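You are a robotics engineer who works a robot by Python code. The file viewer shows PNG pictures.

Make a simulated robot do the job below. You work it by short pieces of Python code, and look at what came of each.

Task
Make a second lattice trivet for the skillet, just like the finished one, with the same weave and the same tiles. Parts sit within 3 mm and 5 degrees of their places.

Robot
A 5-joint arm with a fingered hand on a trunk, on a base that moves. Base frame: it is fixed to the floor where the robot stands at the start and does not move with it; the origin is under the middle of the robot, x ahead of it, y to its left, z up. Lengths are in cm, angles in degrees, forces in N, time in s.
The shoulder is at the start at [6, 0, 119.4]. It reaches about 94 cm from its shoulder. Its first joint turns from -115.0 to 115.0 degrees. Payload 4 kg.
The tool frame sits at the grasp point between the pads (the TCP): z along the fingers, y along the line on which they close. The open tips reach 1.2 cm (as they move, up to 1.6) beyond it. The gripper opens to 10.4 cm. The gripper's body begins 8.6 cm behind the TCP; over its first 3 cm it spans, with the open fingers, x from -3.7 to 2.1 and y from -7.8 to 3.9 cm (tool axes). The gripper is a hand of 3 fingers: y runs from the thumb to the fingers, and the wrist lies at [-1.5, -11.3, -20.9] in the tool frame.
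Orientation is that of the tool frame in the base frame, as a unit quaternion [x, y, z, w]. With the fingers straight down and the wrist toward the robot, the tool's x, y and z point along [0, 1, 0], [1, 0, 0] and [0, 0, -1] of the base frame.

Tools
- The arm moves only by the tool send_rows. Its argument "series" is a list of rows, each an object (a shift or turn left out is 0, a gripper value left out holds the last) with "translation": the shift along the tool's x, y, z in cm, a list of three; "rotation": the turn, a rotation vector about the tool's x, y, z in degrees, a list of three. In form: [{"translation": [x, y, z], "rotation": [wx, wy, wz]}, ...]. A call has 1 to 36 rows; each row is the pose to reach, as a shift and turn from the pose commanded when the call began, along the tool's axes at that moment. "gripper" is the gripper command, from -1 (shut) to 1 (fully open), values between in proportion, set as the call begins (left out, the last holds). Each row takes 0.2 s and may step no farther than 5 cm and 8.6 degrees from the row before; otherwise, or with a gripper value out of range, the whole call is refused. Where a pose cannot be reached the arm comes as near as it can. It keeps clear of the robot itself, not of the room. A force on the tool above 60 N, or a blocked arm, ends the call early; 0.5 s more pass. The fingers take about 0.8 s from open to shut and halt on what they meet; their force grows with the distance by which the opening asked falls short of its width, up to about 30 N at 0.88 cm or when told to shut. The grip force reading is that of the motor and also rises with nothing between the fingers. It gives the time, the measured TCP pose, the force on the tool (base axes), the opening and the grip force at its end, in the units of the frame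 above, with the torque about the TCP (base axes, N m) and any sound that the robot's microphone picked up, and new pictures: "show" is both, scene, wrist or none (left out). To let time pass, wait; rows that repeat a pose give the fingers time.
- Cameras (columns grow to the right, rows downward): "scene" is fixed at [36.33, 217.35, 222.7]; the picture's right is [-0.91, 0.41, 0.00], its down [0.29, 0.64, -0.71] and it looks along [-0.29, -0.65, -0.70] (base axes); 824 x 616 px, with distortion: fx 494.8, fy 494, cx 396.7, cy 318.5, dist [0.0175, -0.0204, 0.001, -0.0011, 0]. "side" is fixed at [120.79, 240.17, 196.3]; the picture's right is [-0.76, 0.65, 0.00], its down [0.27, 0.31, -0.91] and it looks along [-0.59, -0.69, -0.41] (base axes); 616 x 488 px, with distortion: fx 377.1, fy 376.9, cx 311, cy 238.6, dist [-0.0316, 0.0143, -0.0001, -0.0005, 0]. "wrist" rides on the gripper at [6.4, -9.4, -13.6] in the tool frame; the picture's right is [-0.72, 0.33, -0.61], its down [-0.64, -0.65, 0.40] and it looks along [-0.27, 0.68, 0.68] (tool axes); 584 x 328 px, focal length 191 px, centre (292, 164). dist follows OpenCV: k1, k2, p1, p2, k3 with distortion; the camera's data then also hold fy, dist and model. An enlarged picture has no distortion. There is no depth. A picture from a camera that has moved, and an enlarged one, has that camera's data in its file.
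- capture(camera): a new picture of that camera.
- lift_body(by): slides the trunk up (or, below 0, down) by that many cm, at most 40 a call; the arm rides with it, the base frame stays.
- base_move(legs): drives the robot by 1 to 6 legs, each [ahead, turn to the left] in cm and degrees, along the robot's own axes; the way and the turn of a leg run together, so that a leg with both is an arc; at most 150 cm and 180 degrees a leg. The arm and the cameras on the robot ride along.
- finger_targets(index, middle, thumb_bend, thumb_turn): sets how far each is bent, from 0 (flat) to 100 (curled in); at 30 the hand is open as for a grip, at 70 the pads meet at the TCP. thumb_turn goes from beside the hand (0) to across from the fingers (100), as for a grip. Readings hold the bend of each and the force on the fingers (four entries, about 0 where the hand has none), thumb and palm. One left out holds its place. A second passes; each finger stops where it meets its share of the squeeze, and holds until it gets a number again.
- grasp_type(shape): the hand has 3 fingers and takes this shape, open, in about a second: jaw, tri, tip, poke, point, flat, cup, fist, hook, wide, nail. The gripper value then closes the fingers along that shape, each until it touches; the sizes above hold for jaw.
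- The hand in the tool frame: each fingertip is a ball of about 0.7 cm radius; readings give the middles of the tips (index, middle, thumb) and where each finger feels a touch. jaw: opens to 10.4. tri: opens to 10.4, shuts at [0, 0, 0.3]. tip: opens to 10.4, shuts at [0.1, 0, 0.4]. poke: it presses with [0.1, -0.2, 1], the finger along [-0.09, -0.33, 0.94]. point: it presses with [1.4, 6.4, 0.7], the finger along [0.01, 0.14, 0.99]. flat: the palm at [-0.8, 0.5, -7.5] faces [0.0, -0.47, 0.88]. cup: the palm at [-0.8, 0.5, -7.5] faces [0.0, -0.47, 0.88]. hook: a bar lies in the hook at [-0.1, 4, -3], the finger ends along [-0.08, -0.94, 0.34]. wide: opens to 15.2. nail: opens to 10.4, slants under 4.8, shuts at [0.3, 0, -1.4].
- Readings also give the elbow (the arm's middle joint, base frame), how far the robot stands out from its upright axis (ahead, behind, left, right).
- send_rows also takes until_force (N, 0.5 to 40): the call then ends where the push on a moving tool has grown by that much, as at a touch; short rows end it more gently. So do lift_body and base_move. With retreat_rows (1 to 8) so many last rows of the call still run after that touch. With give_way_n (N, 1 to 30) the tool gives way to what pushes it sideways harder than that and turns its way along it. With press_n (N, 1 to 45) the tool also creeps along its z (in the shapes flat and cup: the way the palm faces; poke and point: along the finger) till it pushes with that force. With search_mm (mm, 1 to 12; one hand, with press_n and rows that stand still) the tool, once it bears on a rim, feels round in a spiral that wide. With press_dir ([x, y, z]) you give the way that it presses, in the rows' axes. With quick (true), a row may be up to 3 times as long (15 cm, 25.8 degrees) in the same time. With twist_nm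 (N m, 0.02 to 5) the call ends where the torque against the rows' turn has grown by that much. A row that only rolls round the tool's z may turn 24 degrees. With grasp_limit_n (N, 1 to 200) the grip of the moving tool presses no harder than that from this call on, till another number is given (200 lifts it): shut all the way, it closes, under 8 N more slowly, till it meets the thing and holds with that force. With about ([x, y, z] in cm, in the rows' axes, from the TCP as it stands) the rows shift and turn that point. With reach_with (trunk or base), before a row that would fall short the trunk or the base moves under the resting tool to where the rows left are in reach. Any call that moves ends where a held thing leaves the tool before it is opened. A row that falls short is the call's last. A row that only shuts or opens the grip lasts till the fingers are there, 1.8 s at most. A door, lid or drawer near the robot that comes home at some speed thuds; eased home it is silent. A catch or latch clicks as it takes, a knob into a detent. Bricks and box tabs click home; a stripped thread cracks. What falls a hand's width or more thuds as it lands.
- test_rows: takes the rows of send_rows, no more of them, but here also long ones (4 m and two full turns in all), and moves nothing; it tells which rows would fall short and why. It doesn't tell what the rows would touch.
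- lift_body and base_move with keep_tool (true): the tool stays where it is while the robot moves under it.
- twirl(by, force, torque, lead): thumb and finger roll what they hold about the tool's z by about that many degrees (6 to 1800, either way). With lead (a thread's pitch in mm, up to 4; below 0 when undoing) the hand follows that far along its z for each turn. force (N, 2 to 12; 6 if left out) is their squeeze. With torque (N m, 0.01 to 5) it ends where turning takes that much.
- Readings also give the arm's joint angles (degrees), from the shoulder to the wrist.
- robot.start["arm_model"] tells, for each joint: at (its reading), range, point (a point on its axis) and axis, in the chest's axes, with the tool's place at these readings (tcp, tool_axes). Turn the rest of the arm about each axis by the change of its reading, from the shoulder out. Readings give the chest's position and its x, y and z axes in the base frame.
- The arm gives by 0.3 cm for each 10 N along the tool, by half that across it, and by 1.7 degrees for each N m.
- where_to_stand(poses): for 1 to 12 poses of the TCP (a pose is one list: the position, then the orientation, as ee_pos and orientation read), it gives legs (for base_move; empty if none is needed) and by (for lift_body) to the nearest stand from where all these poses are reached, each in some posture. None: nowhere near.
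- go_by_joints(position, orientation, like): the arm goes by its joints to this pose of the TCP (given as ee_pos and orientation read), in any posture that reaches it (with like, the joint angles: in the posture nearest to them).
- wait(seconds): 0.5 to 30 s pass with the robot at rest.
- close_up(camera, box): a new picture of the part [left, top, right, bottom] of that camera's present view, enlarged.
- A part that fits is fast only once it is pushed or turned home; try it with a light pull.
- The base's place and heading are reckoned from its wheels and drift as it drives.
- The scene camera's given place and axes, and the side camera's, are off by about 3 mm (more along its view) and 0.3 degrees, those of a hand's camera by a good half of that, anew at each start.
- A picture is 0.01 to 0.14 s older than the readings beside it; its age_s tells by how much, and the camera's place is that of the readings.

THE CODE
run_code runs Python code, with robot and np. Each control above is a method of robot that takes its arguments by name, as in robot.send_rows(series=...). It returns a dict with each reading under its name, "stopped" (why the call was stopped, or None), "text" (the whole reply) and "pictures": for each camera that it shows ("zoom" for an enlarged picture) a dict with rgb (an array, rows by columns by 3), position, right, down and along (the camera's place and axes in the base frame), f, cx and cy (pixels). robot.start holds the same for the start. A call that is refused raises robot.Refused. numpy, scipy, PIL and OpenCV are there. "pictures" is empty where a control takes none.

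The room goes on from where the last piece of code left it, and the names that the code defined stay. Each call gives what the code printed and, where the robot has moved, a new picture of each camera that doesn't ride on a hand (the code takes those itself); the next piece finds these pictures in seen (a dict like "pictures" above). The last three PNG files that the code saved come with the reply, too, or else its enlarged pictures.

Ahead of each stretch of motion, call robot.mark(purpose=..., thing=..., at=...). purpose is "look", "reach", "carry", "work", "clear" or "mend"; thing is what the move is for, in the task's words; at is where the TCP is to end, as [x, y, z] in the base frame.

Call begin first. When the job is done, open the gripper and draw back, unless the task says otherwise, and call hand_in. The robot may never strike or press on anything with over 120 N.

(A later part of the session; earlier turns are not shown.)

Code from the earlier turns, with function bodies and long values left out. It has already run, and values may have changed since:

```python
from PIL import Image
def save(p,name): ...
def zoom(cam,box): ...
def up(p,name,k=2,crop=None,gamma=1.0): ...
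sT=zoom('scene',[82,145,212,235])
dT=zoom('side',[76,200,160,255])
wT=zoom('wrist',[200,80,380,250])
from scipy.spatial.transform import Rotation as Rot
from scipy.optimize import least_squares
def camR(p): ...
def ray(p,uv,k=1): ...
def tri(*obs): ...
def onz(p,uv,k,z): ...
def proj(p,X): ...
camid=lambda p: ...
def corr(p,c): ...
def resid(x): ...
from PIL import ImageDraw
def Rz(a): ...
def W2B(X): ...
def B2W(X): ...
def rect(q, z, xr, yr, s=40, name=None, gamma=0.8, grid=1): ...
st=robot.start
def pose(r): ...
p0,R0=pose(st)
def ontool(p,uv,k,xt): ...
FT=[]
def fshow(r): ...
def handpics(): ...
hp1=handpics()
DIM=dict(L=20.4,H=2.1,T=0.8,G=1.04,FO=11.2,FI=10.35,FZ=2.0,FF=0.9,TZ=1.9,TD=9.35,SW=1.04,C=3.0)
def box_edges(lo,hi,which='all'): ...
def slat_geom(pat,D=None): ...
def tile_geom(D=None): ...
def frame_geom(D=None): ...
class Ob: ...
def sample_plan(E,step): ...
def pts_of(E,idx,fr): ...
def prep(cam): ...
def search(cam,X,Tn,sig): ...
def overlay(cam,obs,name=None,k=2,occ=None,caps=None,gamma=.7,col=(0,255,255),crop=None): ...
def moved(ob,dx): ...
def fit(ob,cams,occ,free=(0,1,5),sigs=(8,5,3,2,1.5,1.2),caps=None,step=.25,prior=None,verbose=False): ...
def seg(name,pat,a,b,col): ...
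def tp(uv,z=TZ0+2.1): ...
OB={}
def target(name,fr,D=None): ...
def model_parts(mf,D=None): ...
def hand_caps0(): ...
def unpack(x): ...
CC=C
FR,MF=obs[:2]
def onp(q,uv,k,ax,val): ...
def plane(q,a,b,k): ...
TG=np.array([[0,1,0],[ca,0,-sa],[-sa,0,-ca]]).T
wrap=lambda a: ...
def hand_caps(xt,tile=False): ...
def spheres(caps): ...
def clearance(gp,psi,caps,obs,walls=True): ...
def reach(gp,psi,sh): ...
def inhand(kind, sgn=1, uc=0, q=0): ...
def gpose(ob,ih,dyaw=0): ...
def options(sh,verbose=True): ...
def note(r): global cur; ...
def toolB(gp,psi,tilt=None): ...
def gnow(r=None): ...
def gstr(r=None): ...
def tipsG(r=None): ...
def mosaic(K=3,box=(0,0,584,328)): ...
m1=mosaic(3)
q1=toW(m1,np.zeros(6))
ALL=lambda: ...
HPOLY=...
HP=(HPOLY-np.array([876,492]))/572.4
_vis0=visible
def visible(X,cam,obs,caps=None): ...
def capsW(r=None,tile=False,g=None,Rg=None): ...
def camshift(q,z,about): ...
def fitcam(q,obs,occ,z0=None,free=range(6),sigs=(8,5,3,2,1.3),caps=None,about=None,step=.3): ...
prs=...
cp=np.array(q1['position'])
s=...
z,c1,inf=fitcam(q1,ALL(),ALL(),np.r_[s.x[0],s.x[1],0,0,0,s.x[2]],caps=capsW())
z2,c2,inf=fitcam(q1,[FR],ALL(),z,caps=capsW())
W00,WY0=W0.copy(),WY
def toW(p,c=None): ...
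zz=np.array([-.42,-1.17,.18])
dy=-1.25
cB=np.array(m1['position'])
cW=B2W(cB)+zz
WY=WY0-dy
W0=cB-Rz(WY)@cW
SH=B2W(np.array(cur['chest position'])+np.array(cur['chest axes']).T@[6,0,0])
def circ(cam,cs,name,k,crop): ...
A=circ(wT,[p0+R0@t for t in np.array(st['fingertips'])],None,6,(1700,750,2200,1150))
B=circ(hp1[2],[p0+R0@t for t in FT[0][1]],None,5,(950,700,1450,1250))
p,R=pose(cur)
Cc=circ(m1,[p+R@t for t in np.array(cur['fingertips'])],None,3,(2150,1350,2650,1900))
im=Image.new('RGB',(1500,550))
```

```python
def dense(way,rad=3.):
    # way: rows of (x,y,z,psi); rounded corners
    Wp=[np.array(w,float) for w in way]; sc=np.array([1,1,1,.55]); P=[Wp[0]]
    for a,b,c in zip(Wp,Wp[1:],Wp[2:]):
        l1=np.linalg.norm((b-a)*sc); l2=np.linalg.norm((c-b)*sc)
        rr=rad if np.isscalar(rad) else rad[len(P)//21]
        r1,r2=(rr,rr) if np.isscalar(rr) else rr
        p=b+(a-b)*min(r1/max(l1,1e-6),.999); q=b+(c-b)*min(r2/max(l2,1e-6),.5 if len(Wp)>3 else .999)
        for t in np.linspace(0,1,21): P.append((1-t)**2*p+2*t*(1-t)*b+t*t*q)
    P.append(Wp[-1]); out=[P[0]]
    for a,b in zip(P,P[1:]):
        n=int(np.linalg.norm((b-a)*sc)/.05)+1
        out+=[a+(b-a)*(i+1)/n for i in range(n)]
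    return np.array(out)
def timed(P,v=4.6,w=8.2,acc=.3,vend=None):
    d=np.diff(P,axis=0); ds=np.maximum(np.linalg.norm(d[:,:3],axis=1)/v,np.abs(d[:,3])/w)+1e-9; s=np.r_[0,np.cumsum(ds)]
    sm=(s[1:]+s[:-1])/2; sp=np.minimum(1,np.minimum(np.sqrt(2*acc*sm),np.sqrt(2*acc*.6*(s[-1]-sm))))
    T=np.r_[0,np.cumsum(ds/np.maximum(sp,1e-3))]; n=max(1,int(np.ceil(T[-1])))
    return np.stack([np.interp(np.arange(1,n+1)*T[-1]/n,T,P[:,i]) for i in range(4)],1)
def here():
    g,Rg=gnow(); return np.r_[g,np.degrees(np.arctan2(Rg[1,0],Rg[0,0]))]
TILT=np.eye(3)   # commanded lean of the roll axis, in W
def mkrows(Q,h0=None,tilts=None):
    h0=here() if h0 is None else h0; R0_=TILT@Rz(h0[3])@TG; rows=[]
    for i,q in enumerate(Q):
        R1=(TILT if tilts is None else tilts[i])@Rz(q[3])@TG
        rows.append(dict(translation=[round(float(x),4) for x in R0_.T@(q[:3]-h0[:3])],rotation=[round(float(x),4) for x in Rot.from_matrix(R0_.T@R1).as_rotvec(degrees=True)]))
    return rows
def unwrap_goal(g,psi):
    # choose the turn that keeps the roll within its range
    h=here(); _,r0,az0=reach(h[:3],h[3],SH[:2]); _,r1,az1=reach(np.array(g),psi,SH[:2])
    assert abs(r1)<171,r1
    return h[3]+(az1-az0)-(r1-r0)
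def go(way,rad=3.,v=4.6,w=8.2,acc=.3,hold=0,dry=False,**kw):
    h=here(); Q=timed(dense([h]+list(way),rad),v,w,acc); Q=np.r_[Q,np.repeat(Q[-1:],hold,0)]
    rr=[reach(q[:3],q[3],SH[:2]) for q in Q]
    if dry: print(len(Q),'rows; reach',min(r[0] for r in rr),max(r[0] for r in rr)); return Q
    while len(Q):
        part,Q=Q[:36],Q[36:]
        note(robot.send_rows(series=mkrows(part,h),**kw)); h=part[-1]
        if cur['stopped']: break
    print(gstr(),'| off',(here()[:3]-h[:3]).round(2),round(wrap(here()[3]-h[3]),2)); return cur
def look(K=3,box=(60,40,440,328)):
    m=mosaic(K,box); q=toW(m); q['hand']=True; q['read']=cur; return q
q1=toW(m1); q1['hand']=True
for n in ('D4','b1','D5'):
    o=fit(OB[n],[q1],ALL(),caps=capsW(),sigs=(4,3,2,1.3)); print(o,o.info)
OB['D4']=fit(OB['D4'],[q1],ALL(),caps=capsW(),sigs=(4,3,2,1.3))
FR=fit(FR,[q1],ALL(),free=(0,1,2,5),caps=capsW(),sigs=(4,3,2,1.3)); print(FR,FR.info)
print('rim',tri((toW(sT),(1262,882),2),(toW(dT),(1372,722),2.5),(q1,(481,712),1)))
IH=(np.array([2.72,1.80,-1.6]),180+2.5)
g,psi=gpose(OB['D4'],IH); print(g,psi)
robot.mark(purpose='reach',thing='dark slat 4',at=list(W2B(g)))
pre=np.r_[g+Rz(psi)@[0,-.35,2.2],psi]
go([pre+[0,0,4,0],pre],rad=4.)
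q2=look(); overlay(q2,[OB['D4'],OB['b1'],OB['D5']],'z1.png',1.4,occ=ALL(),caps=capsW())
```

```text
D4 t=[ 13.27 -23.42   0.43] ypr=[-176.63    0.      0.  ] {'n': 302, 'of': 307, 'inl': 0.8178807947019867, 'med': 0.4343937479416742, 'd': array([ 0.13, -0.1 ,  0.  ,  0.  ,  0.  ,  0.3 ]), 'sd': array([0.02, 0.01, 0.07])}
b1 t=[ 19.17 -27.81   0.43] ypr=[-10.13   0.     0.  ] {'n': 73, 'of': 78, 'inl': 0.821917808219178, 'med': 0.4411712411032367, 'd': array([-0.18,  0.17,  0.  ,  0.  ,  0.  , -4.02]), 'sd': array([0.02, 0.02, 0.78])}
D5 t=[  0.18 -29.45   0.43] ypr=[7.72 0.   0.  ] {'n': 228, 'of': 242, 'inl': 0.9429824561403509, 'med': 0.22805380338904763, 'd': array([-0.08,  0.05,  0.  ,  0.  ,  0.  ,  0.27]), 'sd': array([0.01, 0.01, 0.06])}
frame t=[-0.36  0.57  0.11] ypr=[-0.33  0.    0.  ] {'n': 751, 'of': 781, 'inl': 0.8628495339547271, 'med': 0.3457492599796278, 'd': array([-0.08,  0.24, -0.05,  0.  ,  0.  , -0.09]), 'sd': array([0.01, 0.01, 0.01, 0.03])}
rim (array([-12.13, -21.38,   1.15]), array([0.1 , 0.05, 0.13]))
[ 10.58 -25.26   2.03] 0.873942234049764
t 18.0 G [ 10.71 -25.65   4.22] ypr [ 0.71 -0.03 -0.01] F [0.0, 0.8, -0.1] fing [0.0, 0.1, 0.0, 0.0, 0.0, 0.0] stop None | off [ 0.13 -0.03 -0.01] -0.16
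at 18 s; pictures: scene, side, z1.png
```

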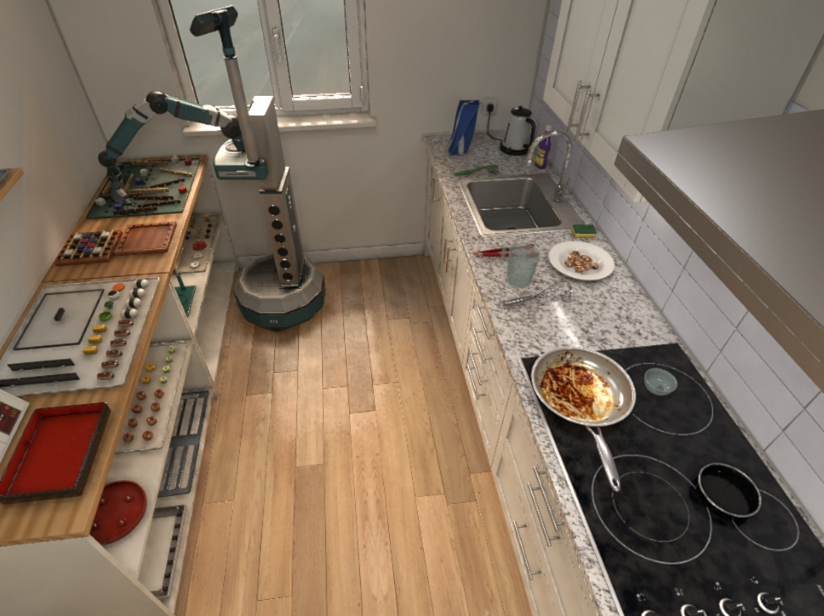

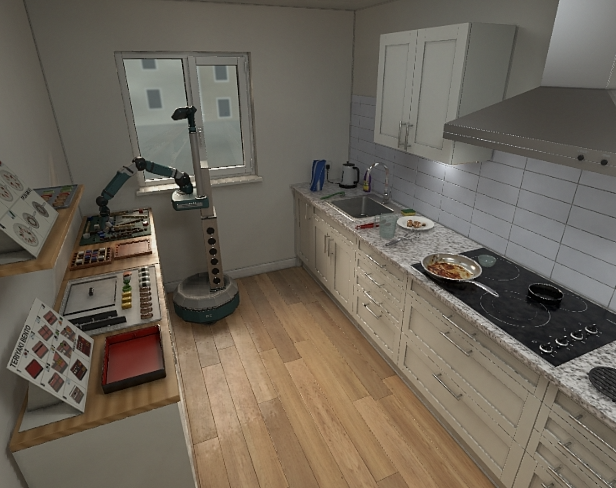

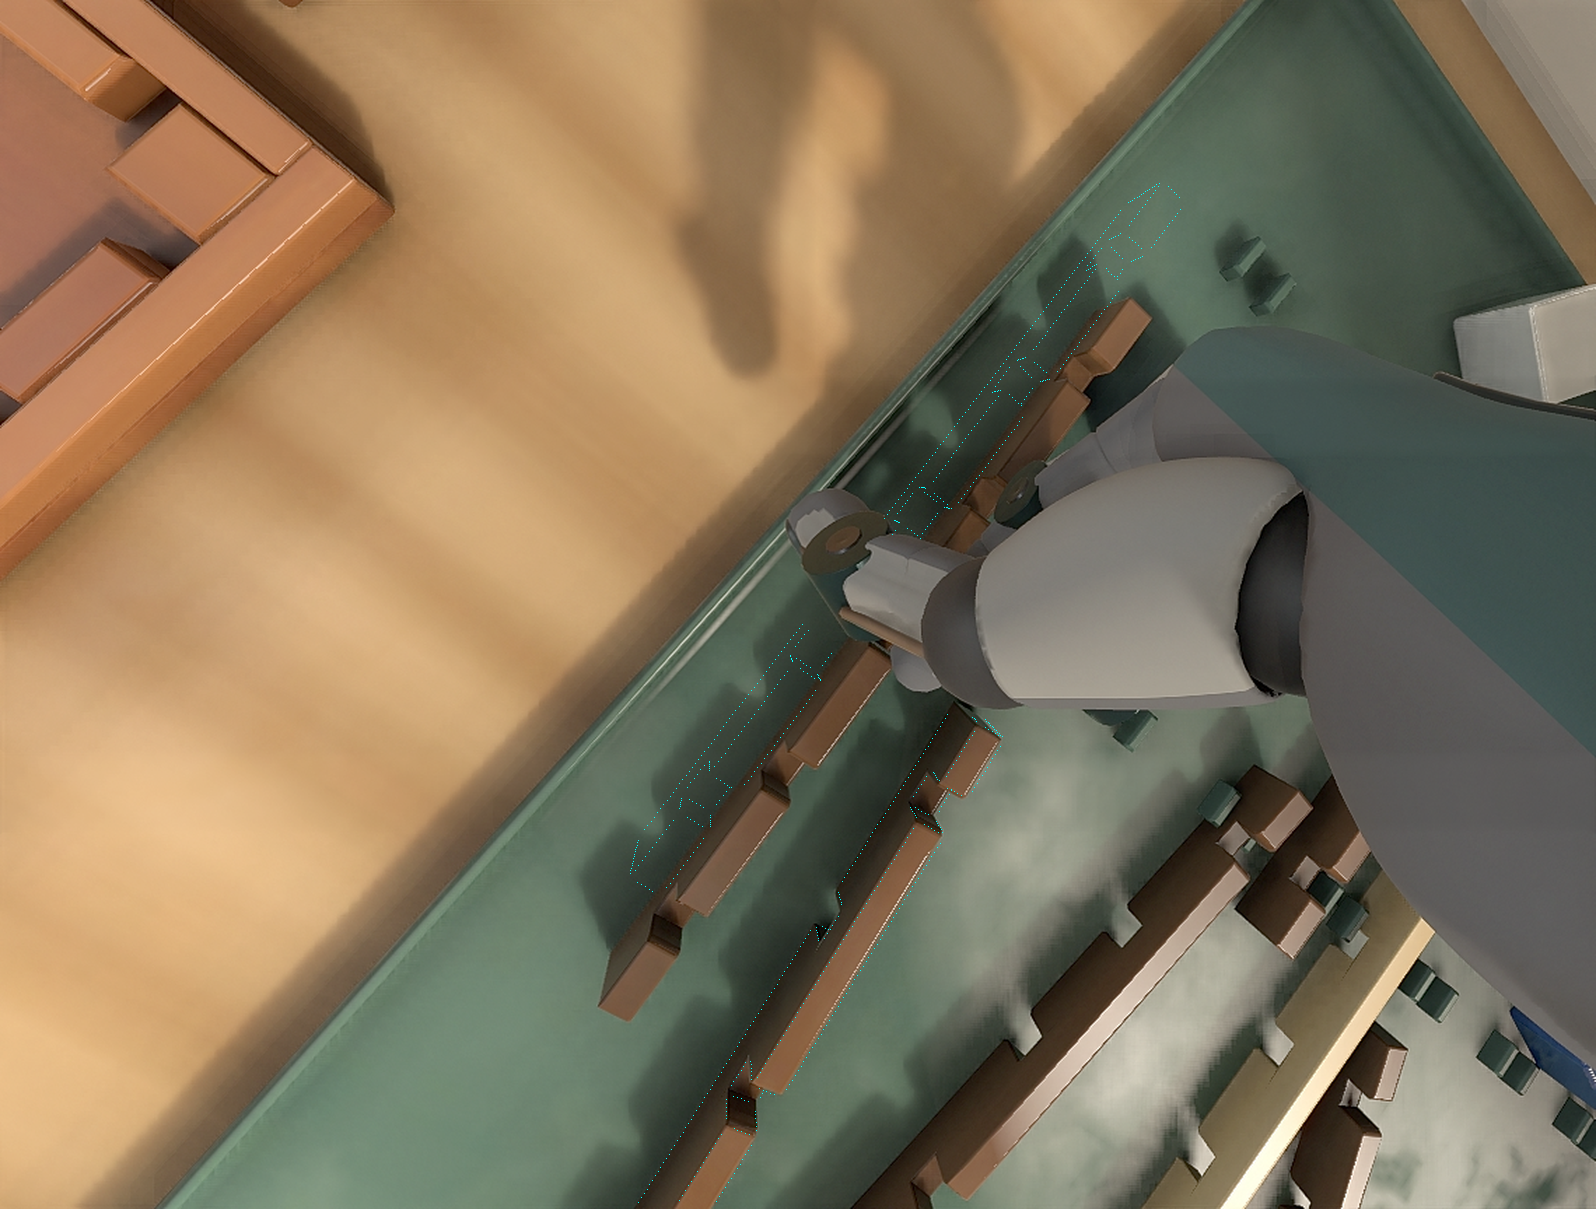

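```python
print(OB['D4'],OB['D5'],OB['b1'])
s2=zoom('scene',[82,145,212,235]); overlay(toW(s2),[OB['D4'],OB['D5'],OB['b1']],'z1.png',2)
print(cur['text'])
```

```text
D4 t=[ 13.27 -23.42   0.43] ypr=[-176.63    0.      0.  ] D5 t=[  0.27 -29.49   0.43] ypr=[7.44 0.   0.  ] b1 t=[ 19.33 -28.     0.43] ypr=[-6.12  0.    0.  ]
t: 18.0
ee_pos: [69.86, -31.24, 92.14]
orientation: [0.751, 0.58, -0.194, -0.251]
ft_force: [0.0, 0.8, -0.1]
ft_torque: [0.01, 0.04, 0.02]
grip_width: 2.04
grasp_force: 0.0
shape: fingers
bend: [73.0, 100.0, 84.0, 77.0]
finger forces: [0.0, 0.1, 0.0, 0.0, 0.0, 0.0]
fingertips: [[0.61, -0.01, 0.01], [-0.99, -0.65, -5.86], [3.93, 0.57, -0.91]]
joint angles: [-26.3, 53.9, 0.0, 77.7, 0.0, 48.4, 18.3]
elbow: [43.95, -35.51, 136.45]
joints allow a turn about the tool's z of: [0.0, 0.0]
trunk travel left (down, up): [-70.7, 28.3]
robot x, y, heading: [8.48, -35.18, -22.6]
stands out: [64.3, 28.6, 35.3, 32.6]
chest position: [8.73, -35.17, 119.48]
chest axes: [[0.9234, -0.3838, -0.0001], [0.3838, 0.9234, -0.0002], [0.0002, 0.0001, 1.0]]
at 18 s; pictures: z1.png
```

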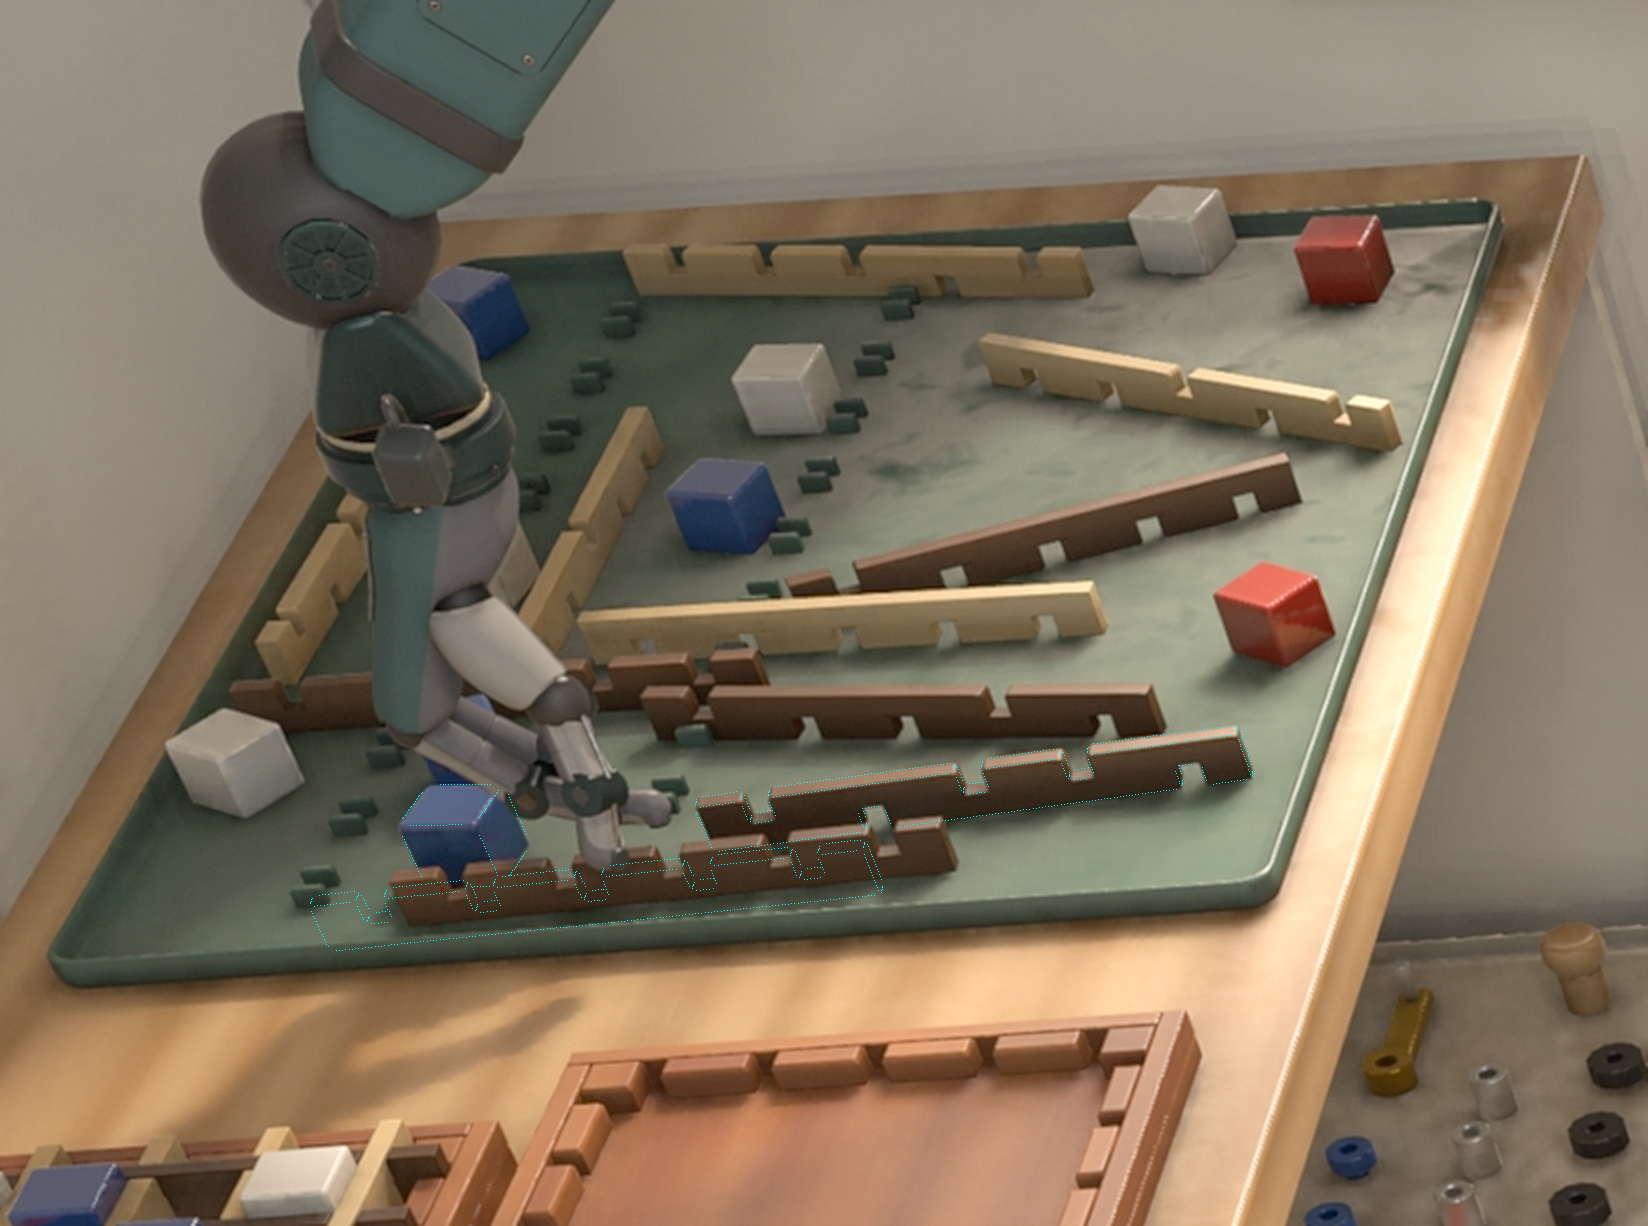

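```python
o=OB['D4'].copy(); a=onz(q2,(1140,308),1.4,2.43); b=onz(q2,(613,1012),1.4,2.43); o.t[:2]=(a+b)[:2]/2; o.R=Rz(np.degrees(np.arctan2(*(b-a)[1::-1]))); print(o)
o1=fit(o,[q2],ALL(),caps=capsW(),sigs=(6,4,3,2,1.3)); print(o1,o1.info)
o2=fit(o1,[q2],ALL(),free=range(6),caps=capsW(),sigs=(3,2,1.3)); print(o2,o2.info)
o3=fit(o1,[toW(s2)],ALL(),sigs=(3,2,1.3)); print(o3,o3.info)
o4=fit(OB['D5'],[q2],ALL(),free=(0,1,2,5),caps=capsW(),sigs=(3,2,1.3)); print(o4,o4.info)
overlay(q2,[o2],'z1.png',3,occ=[o2],caps=capsW(),crop=(1150,500,2650,2300))
z=zoom('wrist',[270,225,380,310]); up(z,'z2.png',3,gamma=.6)
```

```text
D4 t=[ 10.64 -24.71   0.43] ypr=[-176.57    0.      0.  ]
D4 t=[ 10.7  -24.73   0.43] ypr=[-176.44    0.      0.  ] {'n': 228, 'of': 249, 'inl': 0.793859649122807, 'med': 0.4474509448390541, 'd': array([-0.06,  0.03,  0.  ,  0.  ,  0.  ,  0.13]), 'sd': array([0.01, 0.01, 0.05])}
D4 t=[ 10.65 -24.77   0.26] ypr=[-176.6    -0.45   -0.65] {'n': 245, 'of': 249, 'inl': 0.8204081632653061, 'med': 0.28446220635951774, 'd': array([ 0.04,  0.05, -0.17, -0.65, -0.45, -0.16]), 'sd': array([0.01, 0.01, 0.02, 0.28, 0.26, 0.07])}
D4 t=[ 10.64 -24.74   0.43] ypr=[-176.74    0.      0.  ] {'n': 322, 'of': 338, 'inl': 0.9130434782608695, 'med': 0.2819747021372069, 'd': array([ 0.06,  0.01,  0.  ,  0.  ,  0.  , -0.31]), 'sd': array([0.01, 0.01, 0.14])}
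D5 t=[  0.19 -29.57   0.24] ypr=[7.69 0.   0.  ] {'n': 201, 'of': 202, 'inl': 0.8855721393034826, 'med': 0.21859803630261687, 'd': array([-0.09, -0.07, -0.2 ,  0.  ,  0.  ,  0.25]), 'sd': array([0.02, 0.02, 0.04, 0.06])}
at 18 s; pictures: z1.png, z2.png
```

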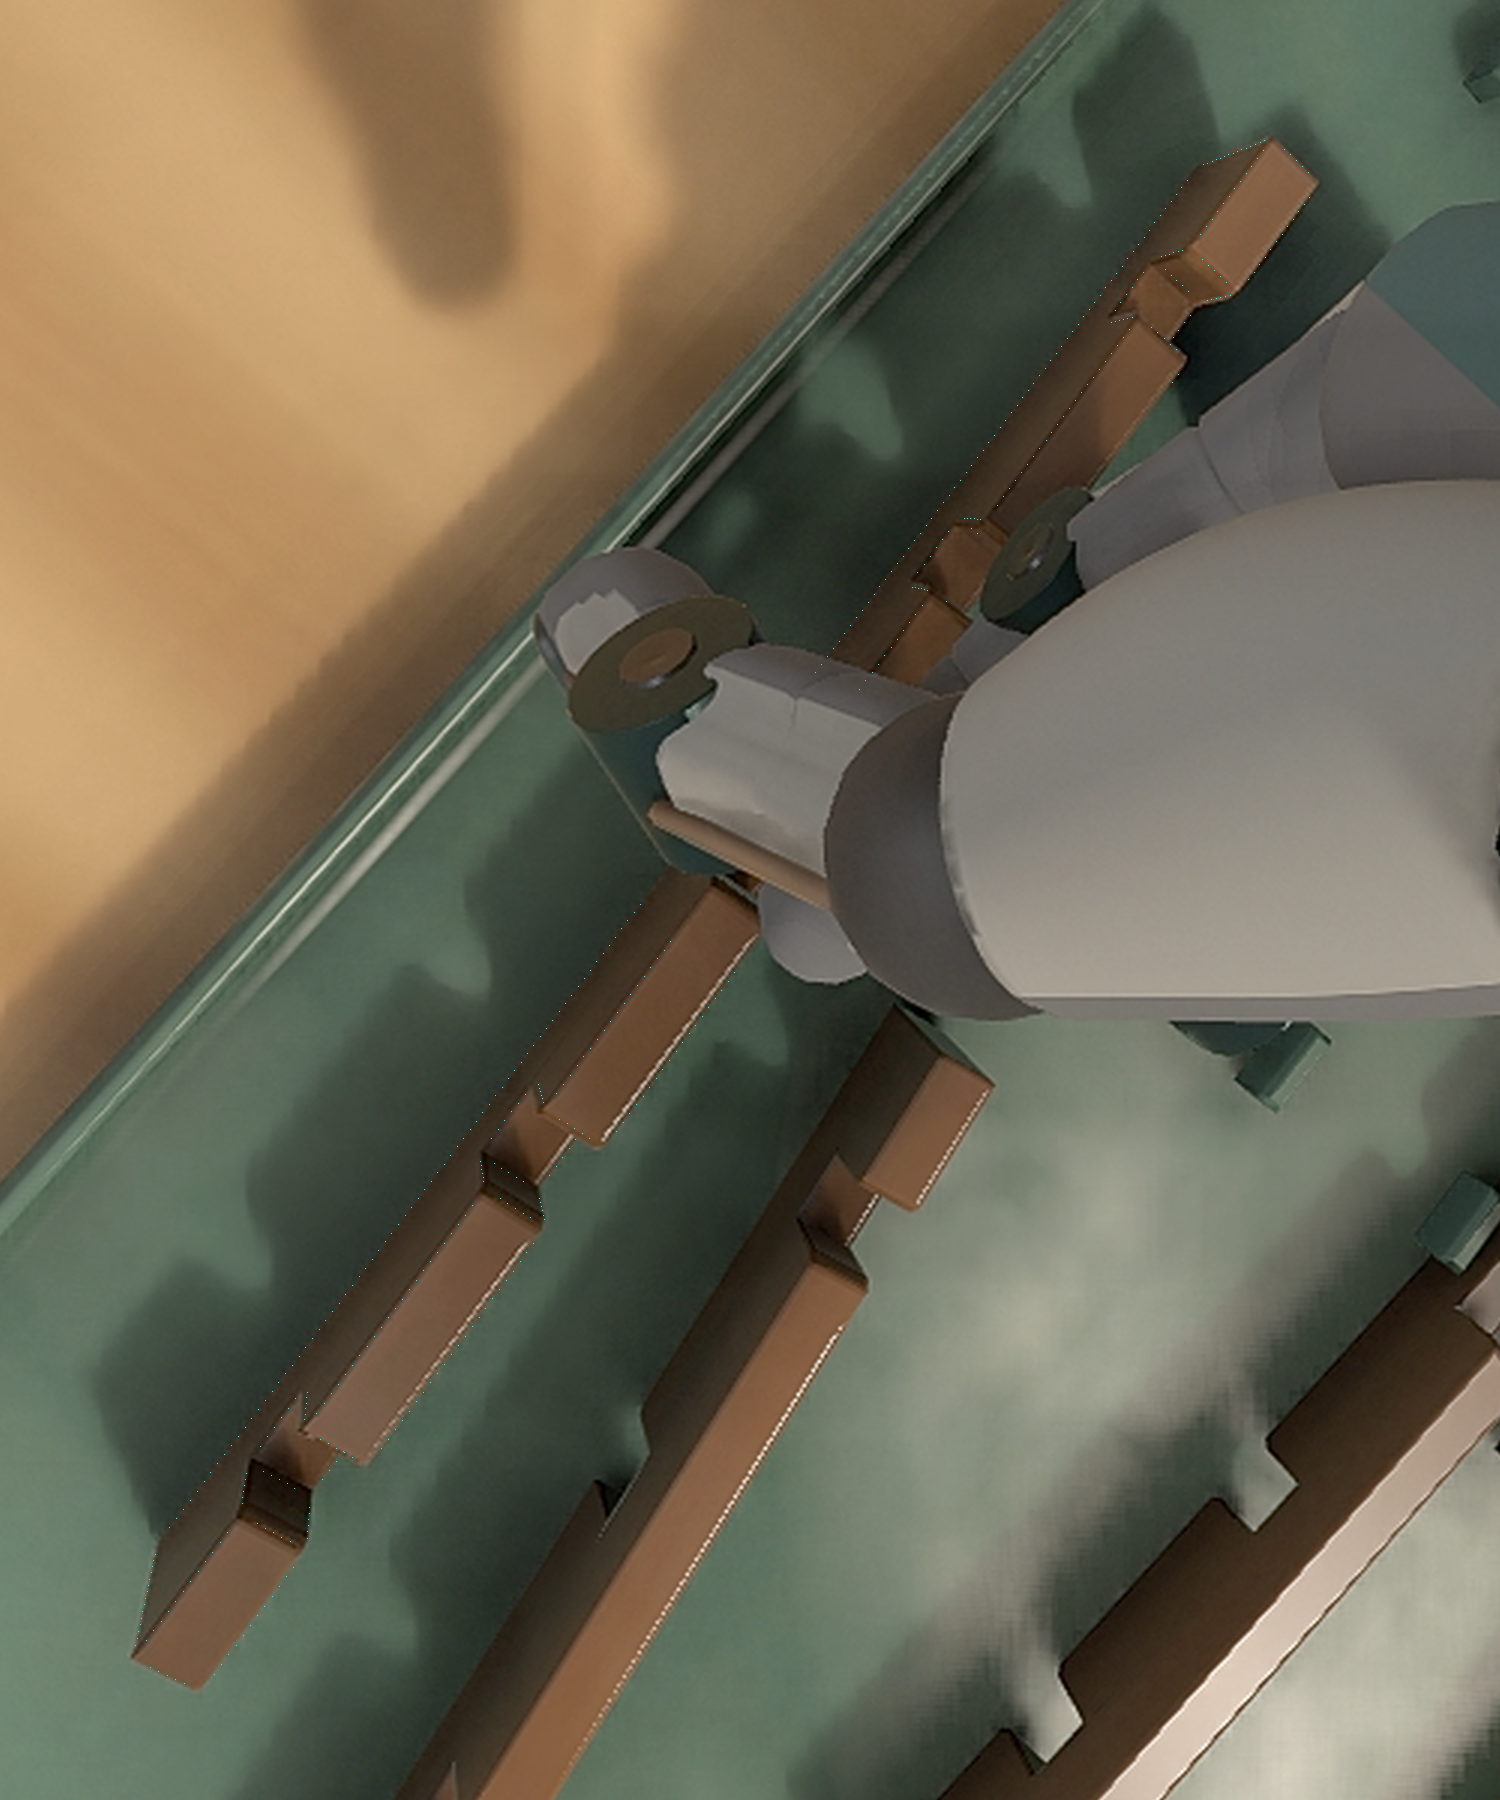

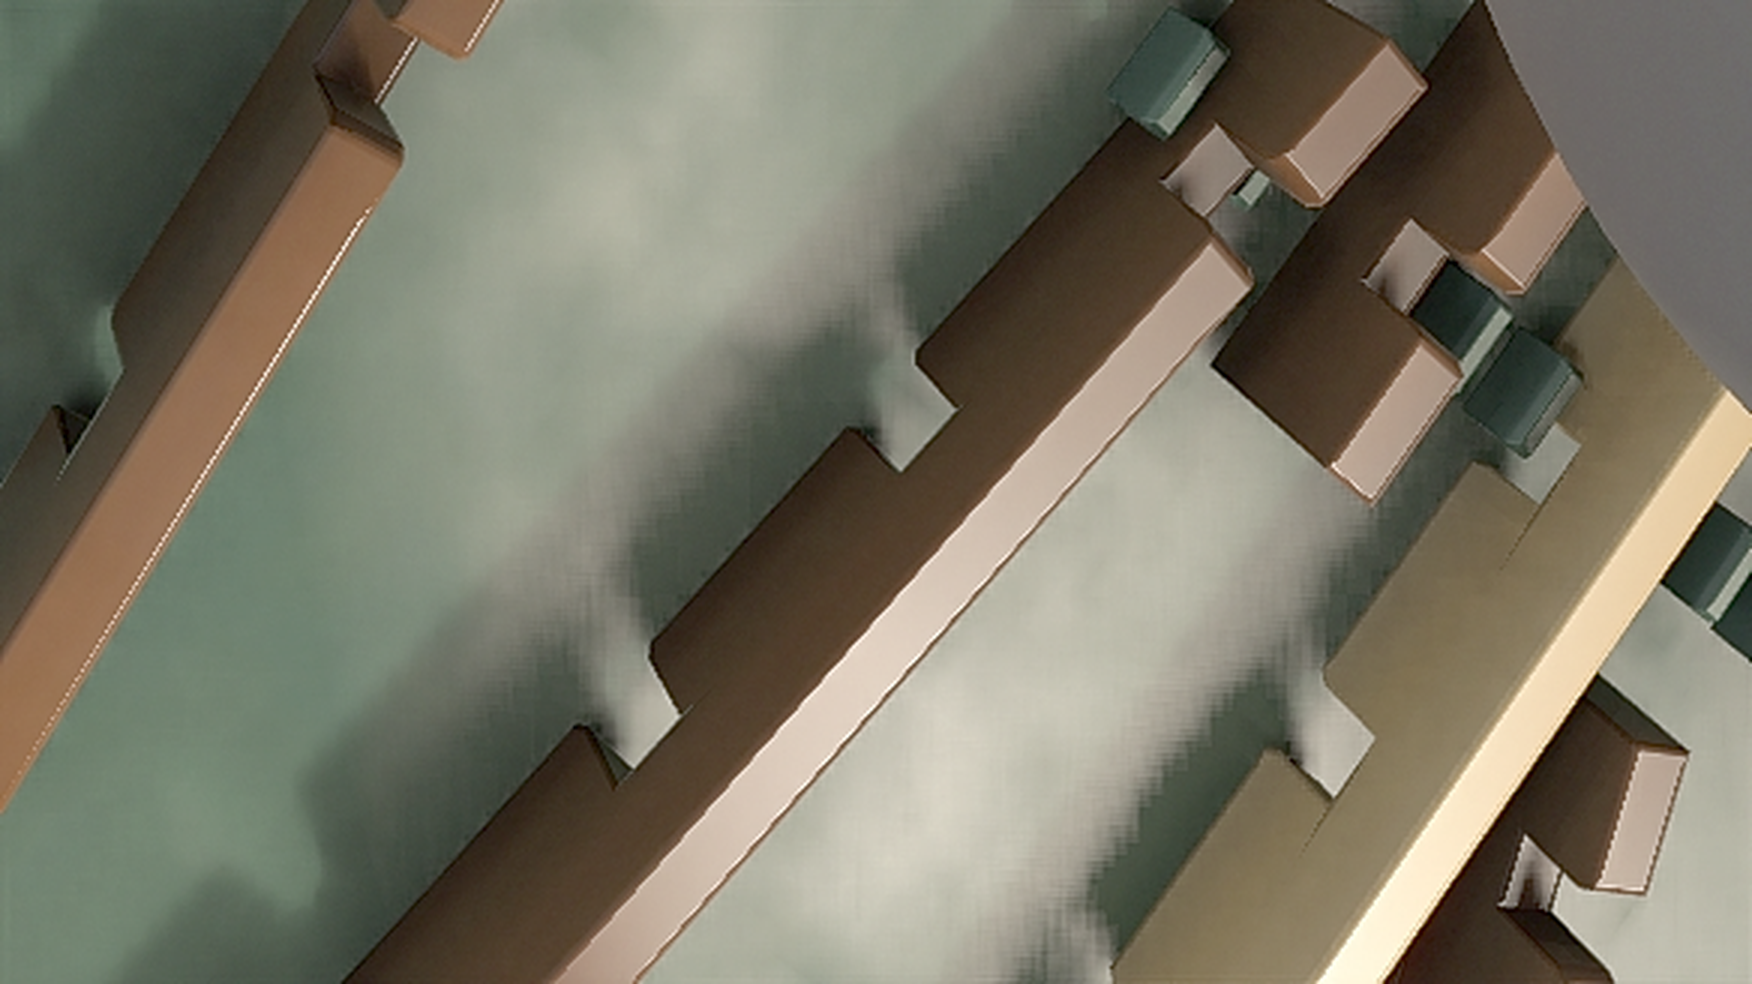

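```python
DIM.update(G=.94,CW=.11,CD=.3,ND=1.02)
def slat_geom(pat,D=None):
    D=D or DIM; L,H,T,G,CW,CD,ND=D['L']/2,D['H'],D['T']/2,D['G']/2,D['CW'],D['CD'],D['ND']
    us=[-8,-4,0,4,8]; bot=[(-L,0)];top=[(-L,H)]
    for u,c in zip(us,pat):
        pts=[(u-G-CW,0),(u-G,CD),(u-G,ND),(u+G,ND),(u+G,CD),(u+G+CW,0)]
        if c=='B': bot+=pts
        else: top+=[(a,H-b) for a,b in pts]
    pr=bot+[(L,0),(L,H)]+top[::-1]; E=[]
    for i,(a,b) in enumerate(zip(pr,pr[1:]+pr[:1])):
        for s in (-T,T): E.append(([a[0],s,a[1]],[b[0],s,b[1]]))
        if not(abs(a[1]-CD)<1e-6 or abs(a[1]-H+CD)<1e-6): E.append(([a[0],-T,a[1]],[a[0],T,a[1]]))
    B=[];u0=-L;c0=None
    for u,c in list(zip(us,pat))+[(L+G,None)]:
        a,b=u0,u-G
        B.append(([a,-T,CD],[b,T,H-CD]))
        B.append(([a+CW*(c0=='B'),-T,0],[b-CW*(c=='B'),T,CD+.02])); B.append(([a+CW*(c0=='T'),-T,H-CD-.02],[b-CW*(c=='T'),T,H]))
        if c: B.append(([u-G-.02,-T,ND if c=='B' else 0],[u+G+.02,T,H if c=='B' else H-ND]))
        u0=u+G;c0=c
    return np.array(E,float),np.array(B,float)
def fitdims(keys,items,sigs=(2,1.3,1.0),step=.12):
    # items: (ob,cam,caps,occ); every ob gets its own 6-dof shift
    obs=[it[0] for it in items]; x=np.r_[[DIM[k] for k in keys],np.zeros(6*len(obs))]; nk=len(keys)
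    plans=[sample_plan(o.geom()[0],step) for o in obs]
    for sig in sigs:
        DIM.update(dict(zip(keys,x[:nk]))); dat=[]
        for i,(o,cam,cp,occ) in enumerate(items):
            q=moved(o,x[nk+6*i:nk+6*i+6]); a,b=pts_of(q.geom()[0],*plans[i]); X=a@q.R.T+q.t
            v=visible(X,cam,[q]+[k for k in occ if k.name!=o.name],cp); dat.append((v,)+search(cam,X[v],b[v]@q.R.T,sig))
        def f(x):
            D=dict(DIM); D.update(dict(zip(keys,x[:nk]))); r=[]
            for i,(o,cam,cp,occ) in enumerate(items):
                q=moved(o,x[nk+6*i:nk+6*i+6]); X=pts_of(q.geom(D)[0],*plans[i])[0]@q.R.T+q.t; v,m,n,w=dat[i]
                r.append(((proj(cam,X[v])-m)*n).sum(1)*np.sqrt(w))
            return np.r_[np.concatenate(r),x[nk:]*.5]
        s=least_squares(f,x,loss='cauchy',f_scale=.6); x=s.x
    DIM.update(dict(zip(keys,x[:nk]))); print({k:round(float(DIM[k]),3) for k in keys},np.median(np.abs(s.fun)))
    return [moved(o,x[nk+6*i:nk+6*i+6]) for i,o in enumerate(obs)]
OB['D4']=o2; OB['D5']=o4
o5=fit(OB['D1'],[q2],ALL(),free=(0,1,2,5),caps=capsW(),sigs=(6,4,3,2,1.3)); print(o5,o5.info)
res=fitdims(['L','H','T','G','CW','CD','ND'],[(o,q2,capsW(),ALL()) for o in (o2,o4,o5)]); print(res)
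for uc in (-1.3,2.72):
    g,psi=gpose(o2,(np.array([uc,1.8,-1.6]),182.5)); print(uc,g,psi,clearance(g,psi,hand_caps(3.9),[o for o in OB.values() if o.name!='D4']))
```

```text
D1 t=[  4.34 -35.92   0.32] ypr=[-6.86  0.    0.  ] {'n': 223, 'of': 225, 'inl': 0.8116591928251121, 'med': 0.28398780948546654, 'd': array([-0.08, -0.03, -0.11,  0.  ,  0.  ,  0.17]), 'sd': array([0.01, 0.03, 0.03, 0.07])}
{'L': 20.395, 'H': 2.022, 'T': 0.763, 'G': 0.864, 'CW': 0.103, 'CD': 0.162, 'ND': 1.016} 0.14082567885192945
[D4 t=[ 10.63 -24.76   0.26] ypr=[-176.53   -0.12   -0.73], D5 t=[  0.2  -29.52   0.3 ] ypr=[7.59 0.37 0.09], D1 t=[  4.36 -35.91   0.3 ] ypr=[-7.02  0.18  0.86]]
-1.3 [ 11.98 -26.55   1.86] 0.9040982890605278 (np.float64(0.39099422523272465), 'b1')
2.72 [  7.96 -26.62   1.86] 0.9040982890605278 (np.float64(0.7844514891792173), 'D5')
at 18 s; pictures: none, as the robot has not moved
```

```python
OB['D4']=res[0]; OB['D4'].R=Rz(OB['D4'].yaw()); OB['D4'].t[2]=.27
g,psi=gpose(OB['D4'],(np.array([2.72,1.86,-1.6]),182.5))
robot.mark(purpose='reach',thing='dark slat 4',at=list(W2B(g)))
side=Rz(psi)@[0,-.3,0]
go([np.r_[g+side+[0,0,2.0],psi],np.r_[g+side+[0,0,.2],psi],np.r_[g,psi]],rad=.8,v=1.6,hold=1)
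def inG(ob,r=None):
    g,Rg=gnow(r); o=ob.copy(); o.t=Rg.T@(ob.t-g); o.R=Rg.T@ob.R; return o
def fromG(ob,r=None):
    g,Rg=gnow(r); o=ob.copy(); o.t=Rg@ob.t+g; o.R=Rg@ob.R; return o
q3=look(3,(140,40,440,328)); o=fit(OB['D4'],[q3],ALL(),free=range(6),caps=capsW(),sigs=(5,3,2,1.3),step=.15); print(o,o.info); print('in hand',inG(o))
overlay(q3,[o],'z1.png',1.6,caps=capsW())
s3=zoom('scene',[100,180,160,225]); up(s3,'z2.png',1.5,gamma=.7)
```

```text
t 19.9 G [  7.83 -26.66   1.87] ypr [ 1.24 -0.12 -0.08] F [-0.1, 0.0, 0.3] fing [0.1, 0.1, 0.0, 0.0, 0.1, 0.0] stop None | off [-0.11  0.    0.  ] 0.27
D4 t=[ 10.71 -24.84   0.35] ypr=[-176.52   -0.06    7.42] {'n': 429, 'of': 438, 'inl': 0.9044289044289044, 'med': 0.2776127843661447, 'd': array([-0.08, -0.04,  0.08,  7.42, -0.06,  0.01]), 'sd': array([0.01, 0.  , 0.01, 0.18, 0.12, 0.03])}
in hand D4 t=[ 2.91  1.76 -1.52] ypr=[-177.77   -0.17    7.33]
at 20 s; pictures: scene, side, z1.png, z2.png
```

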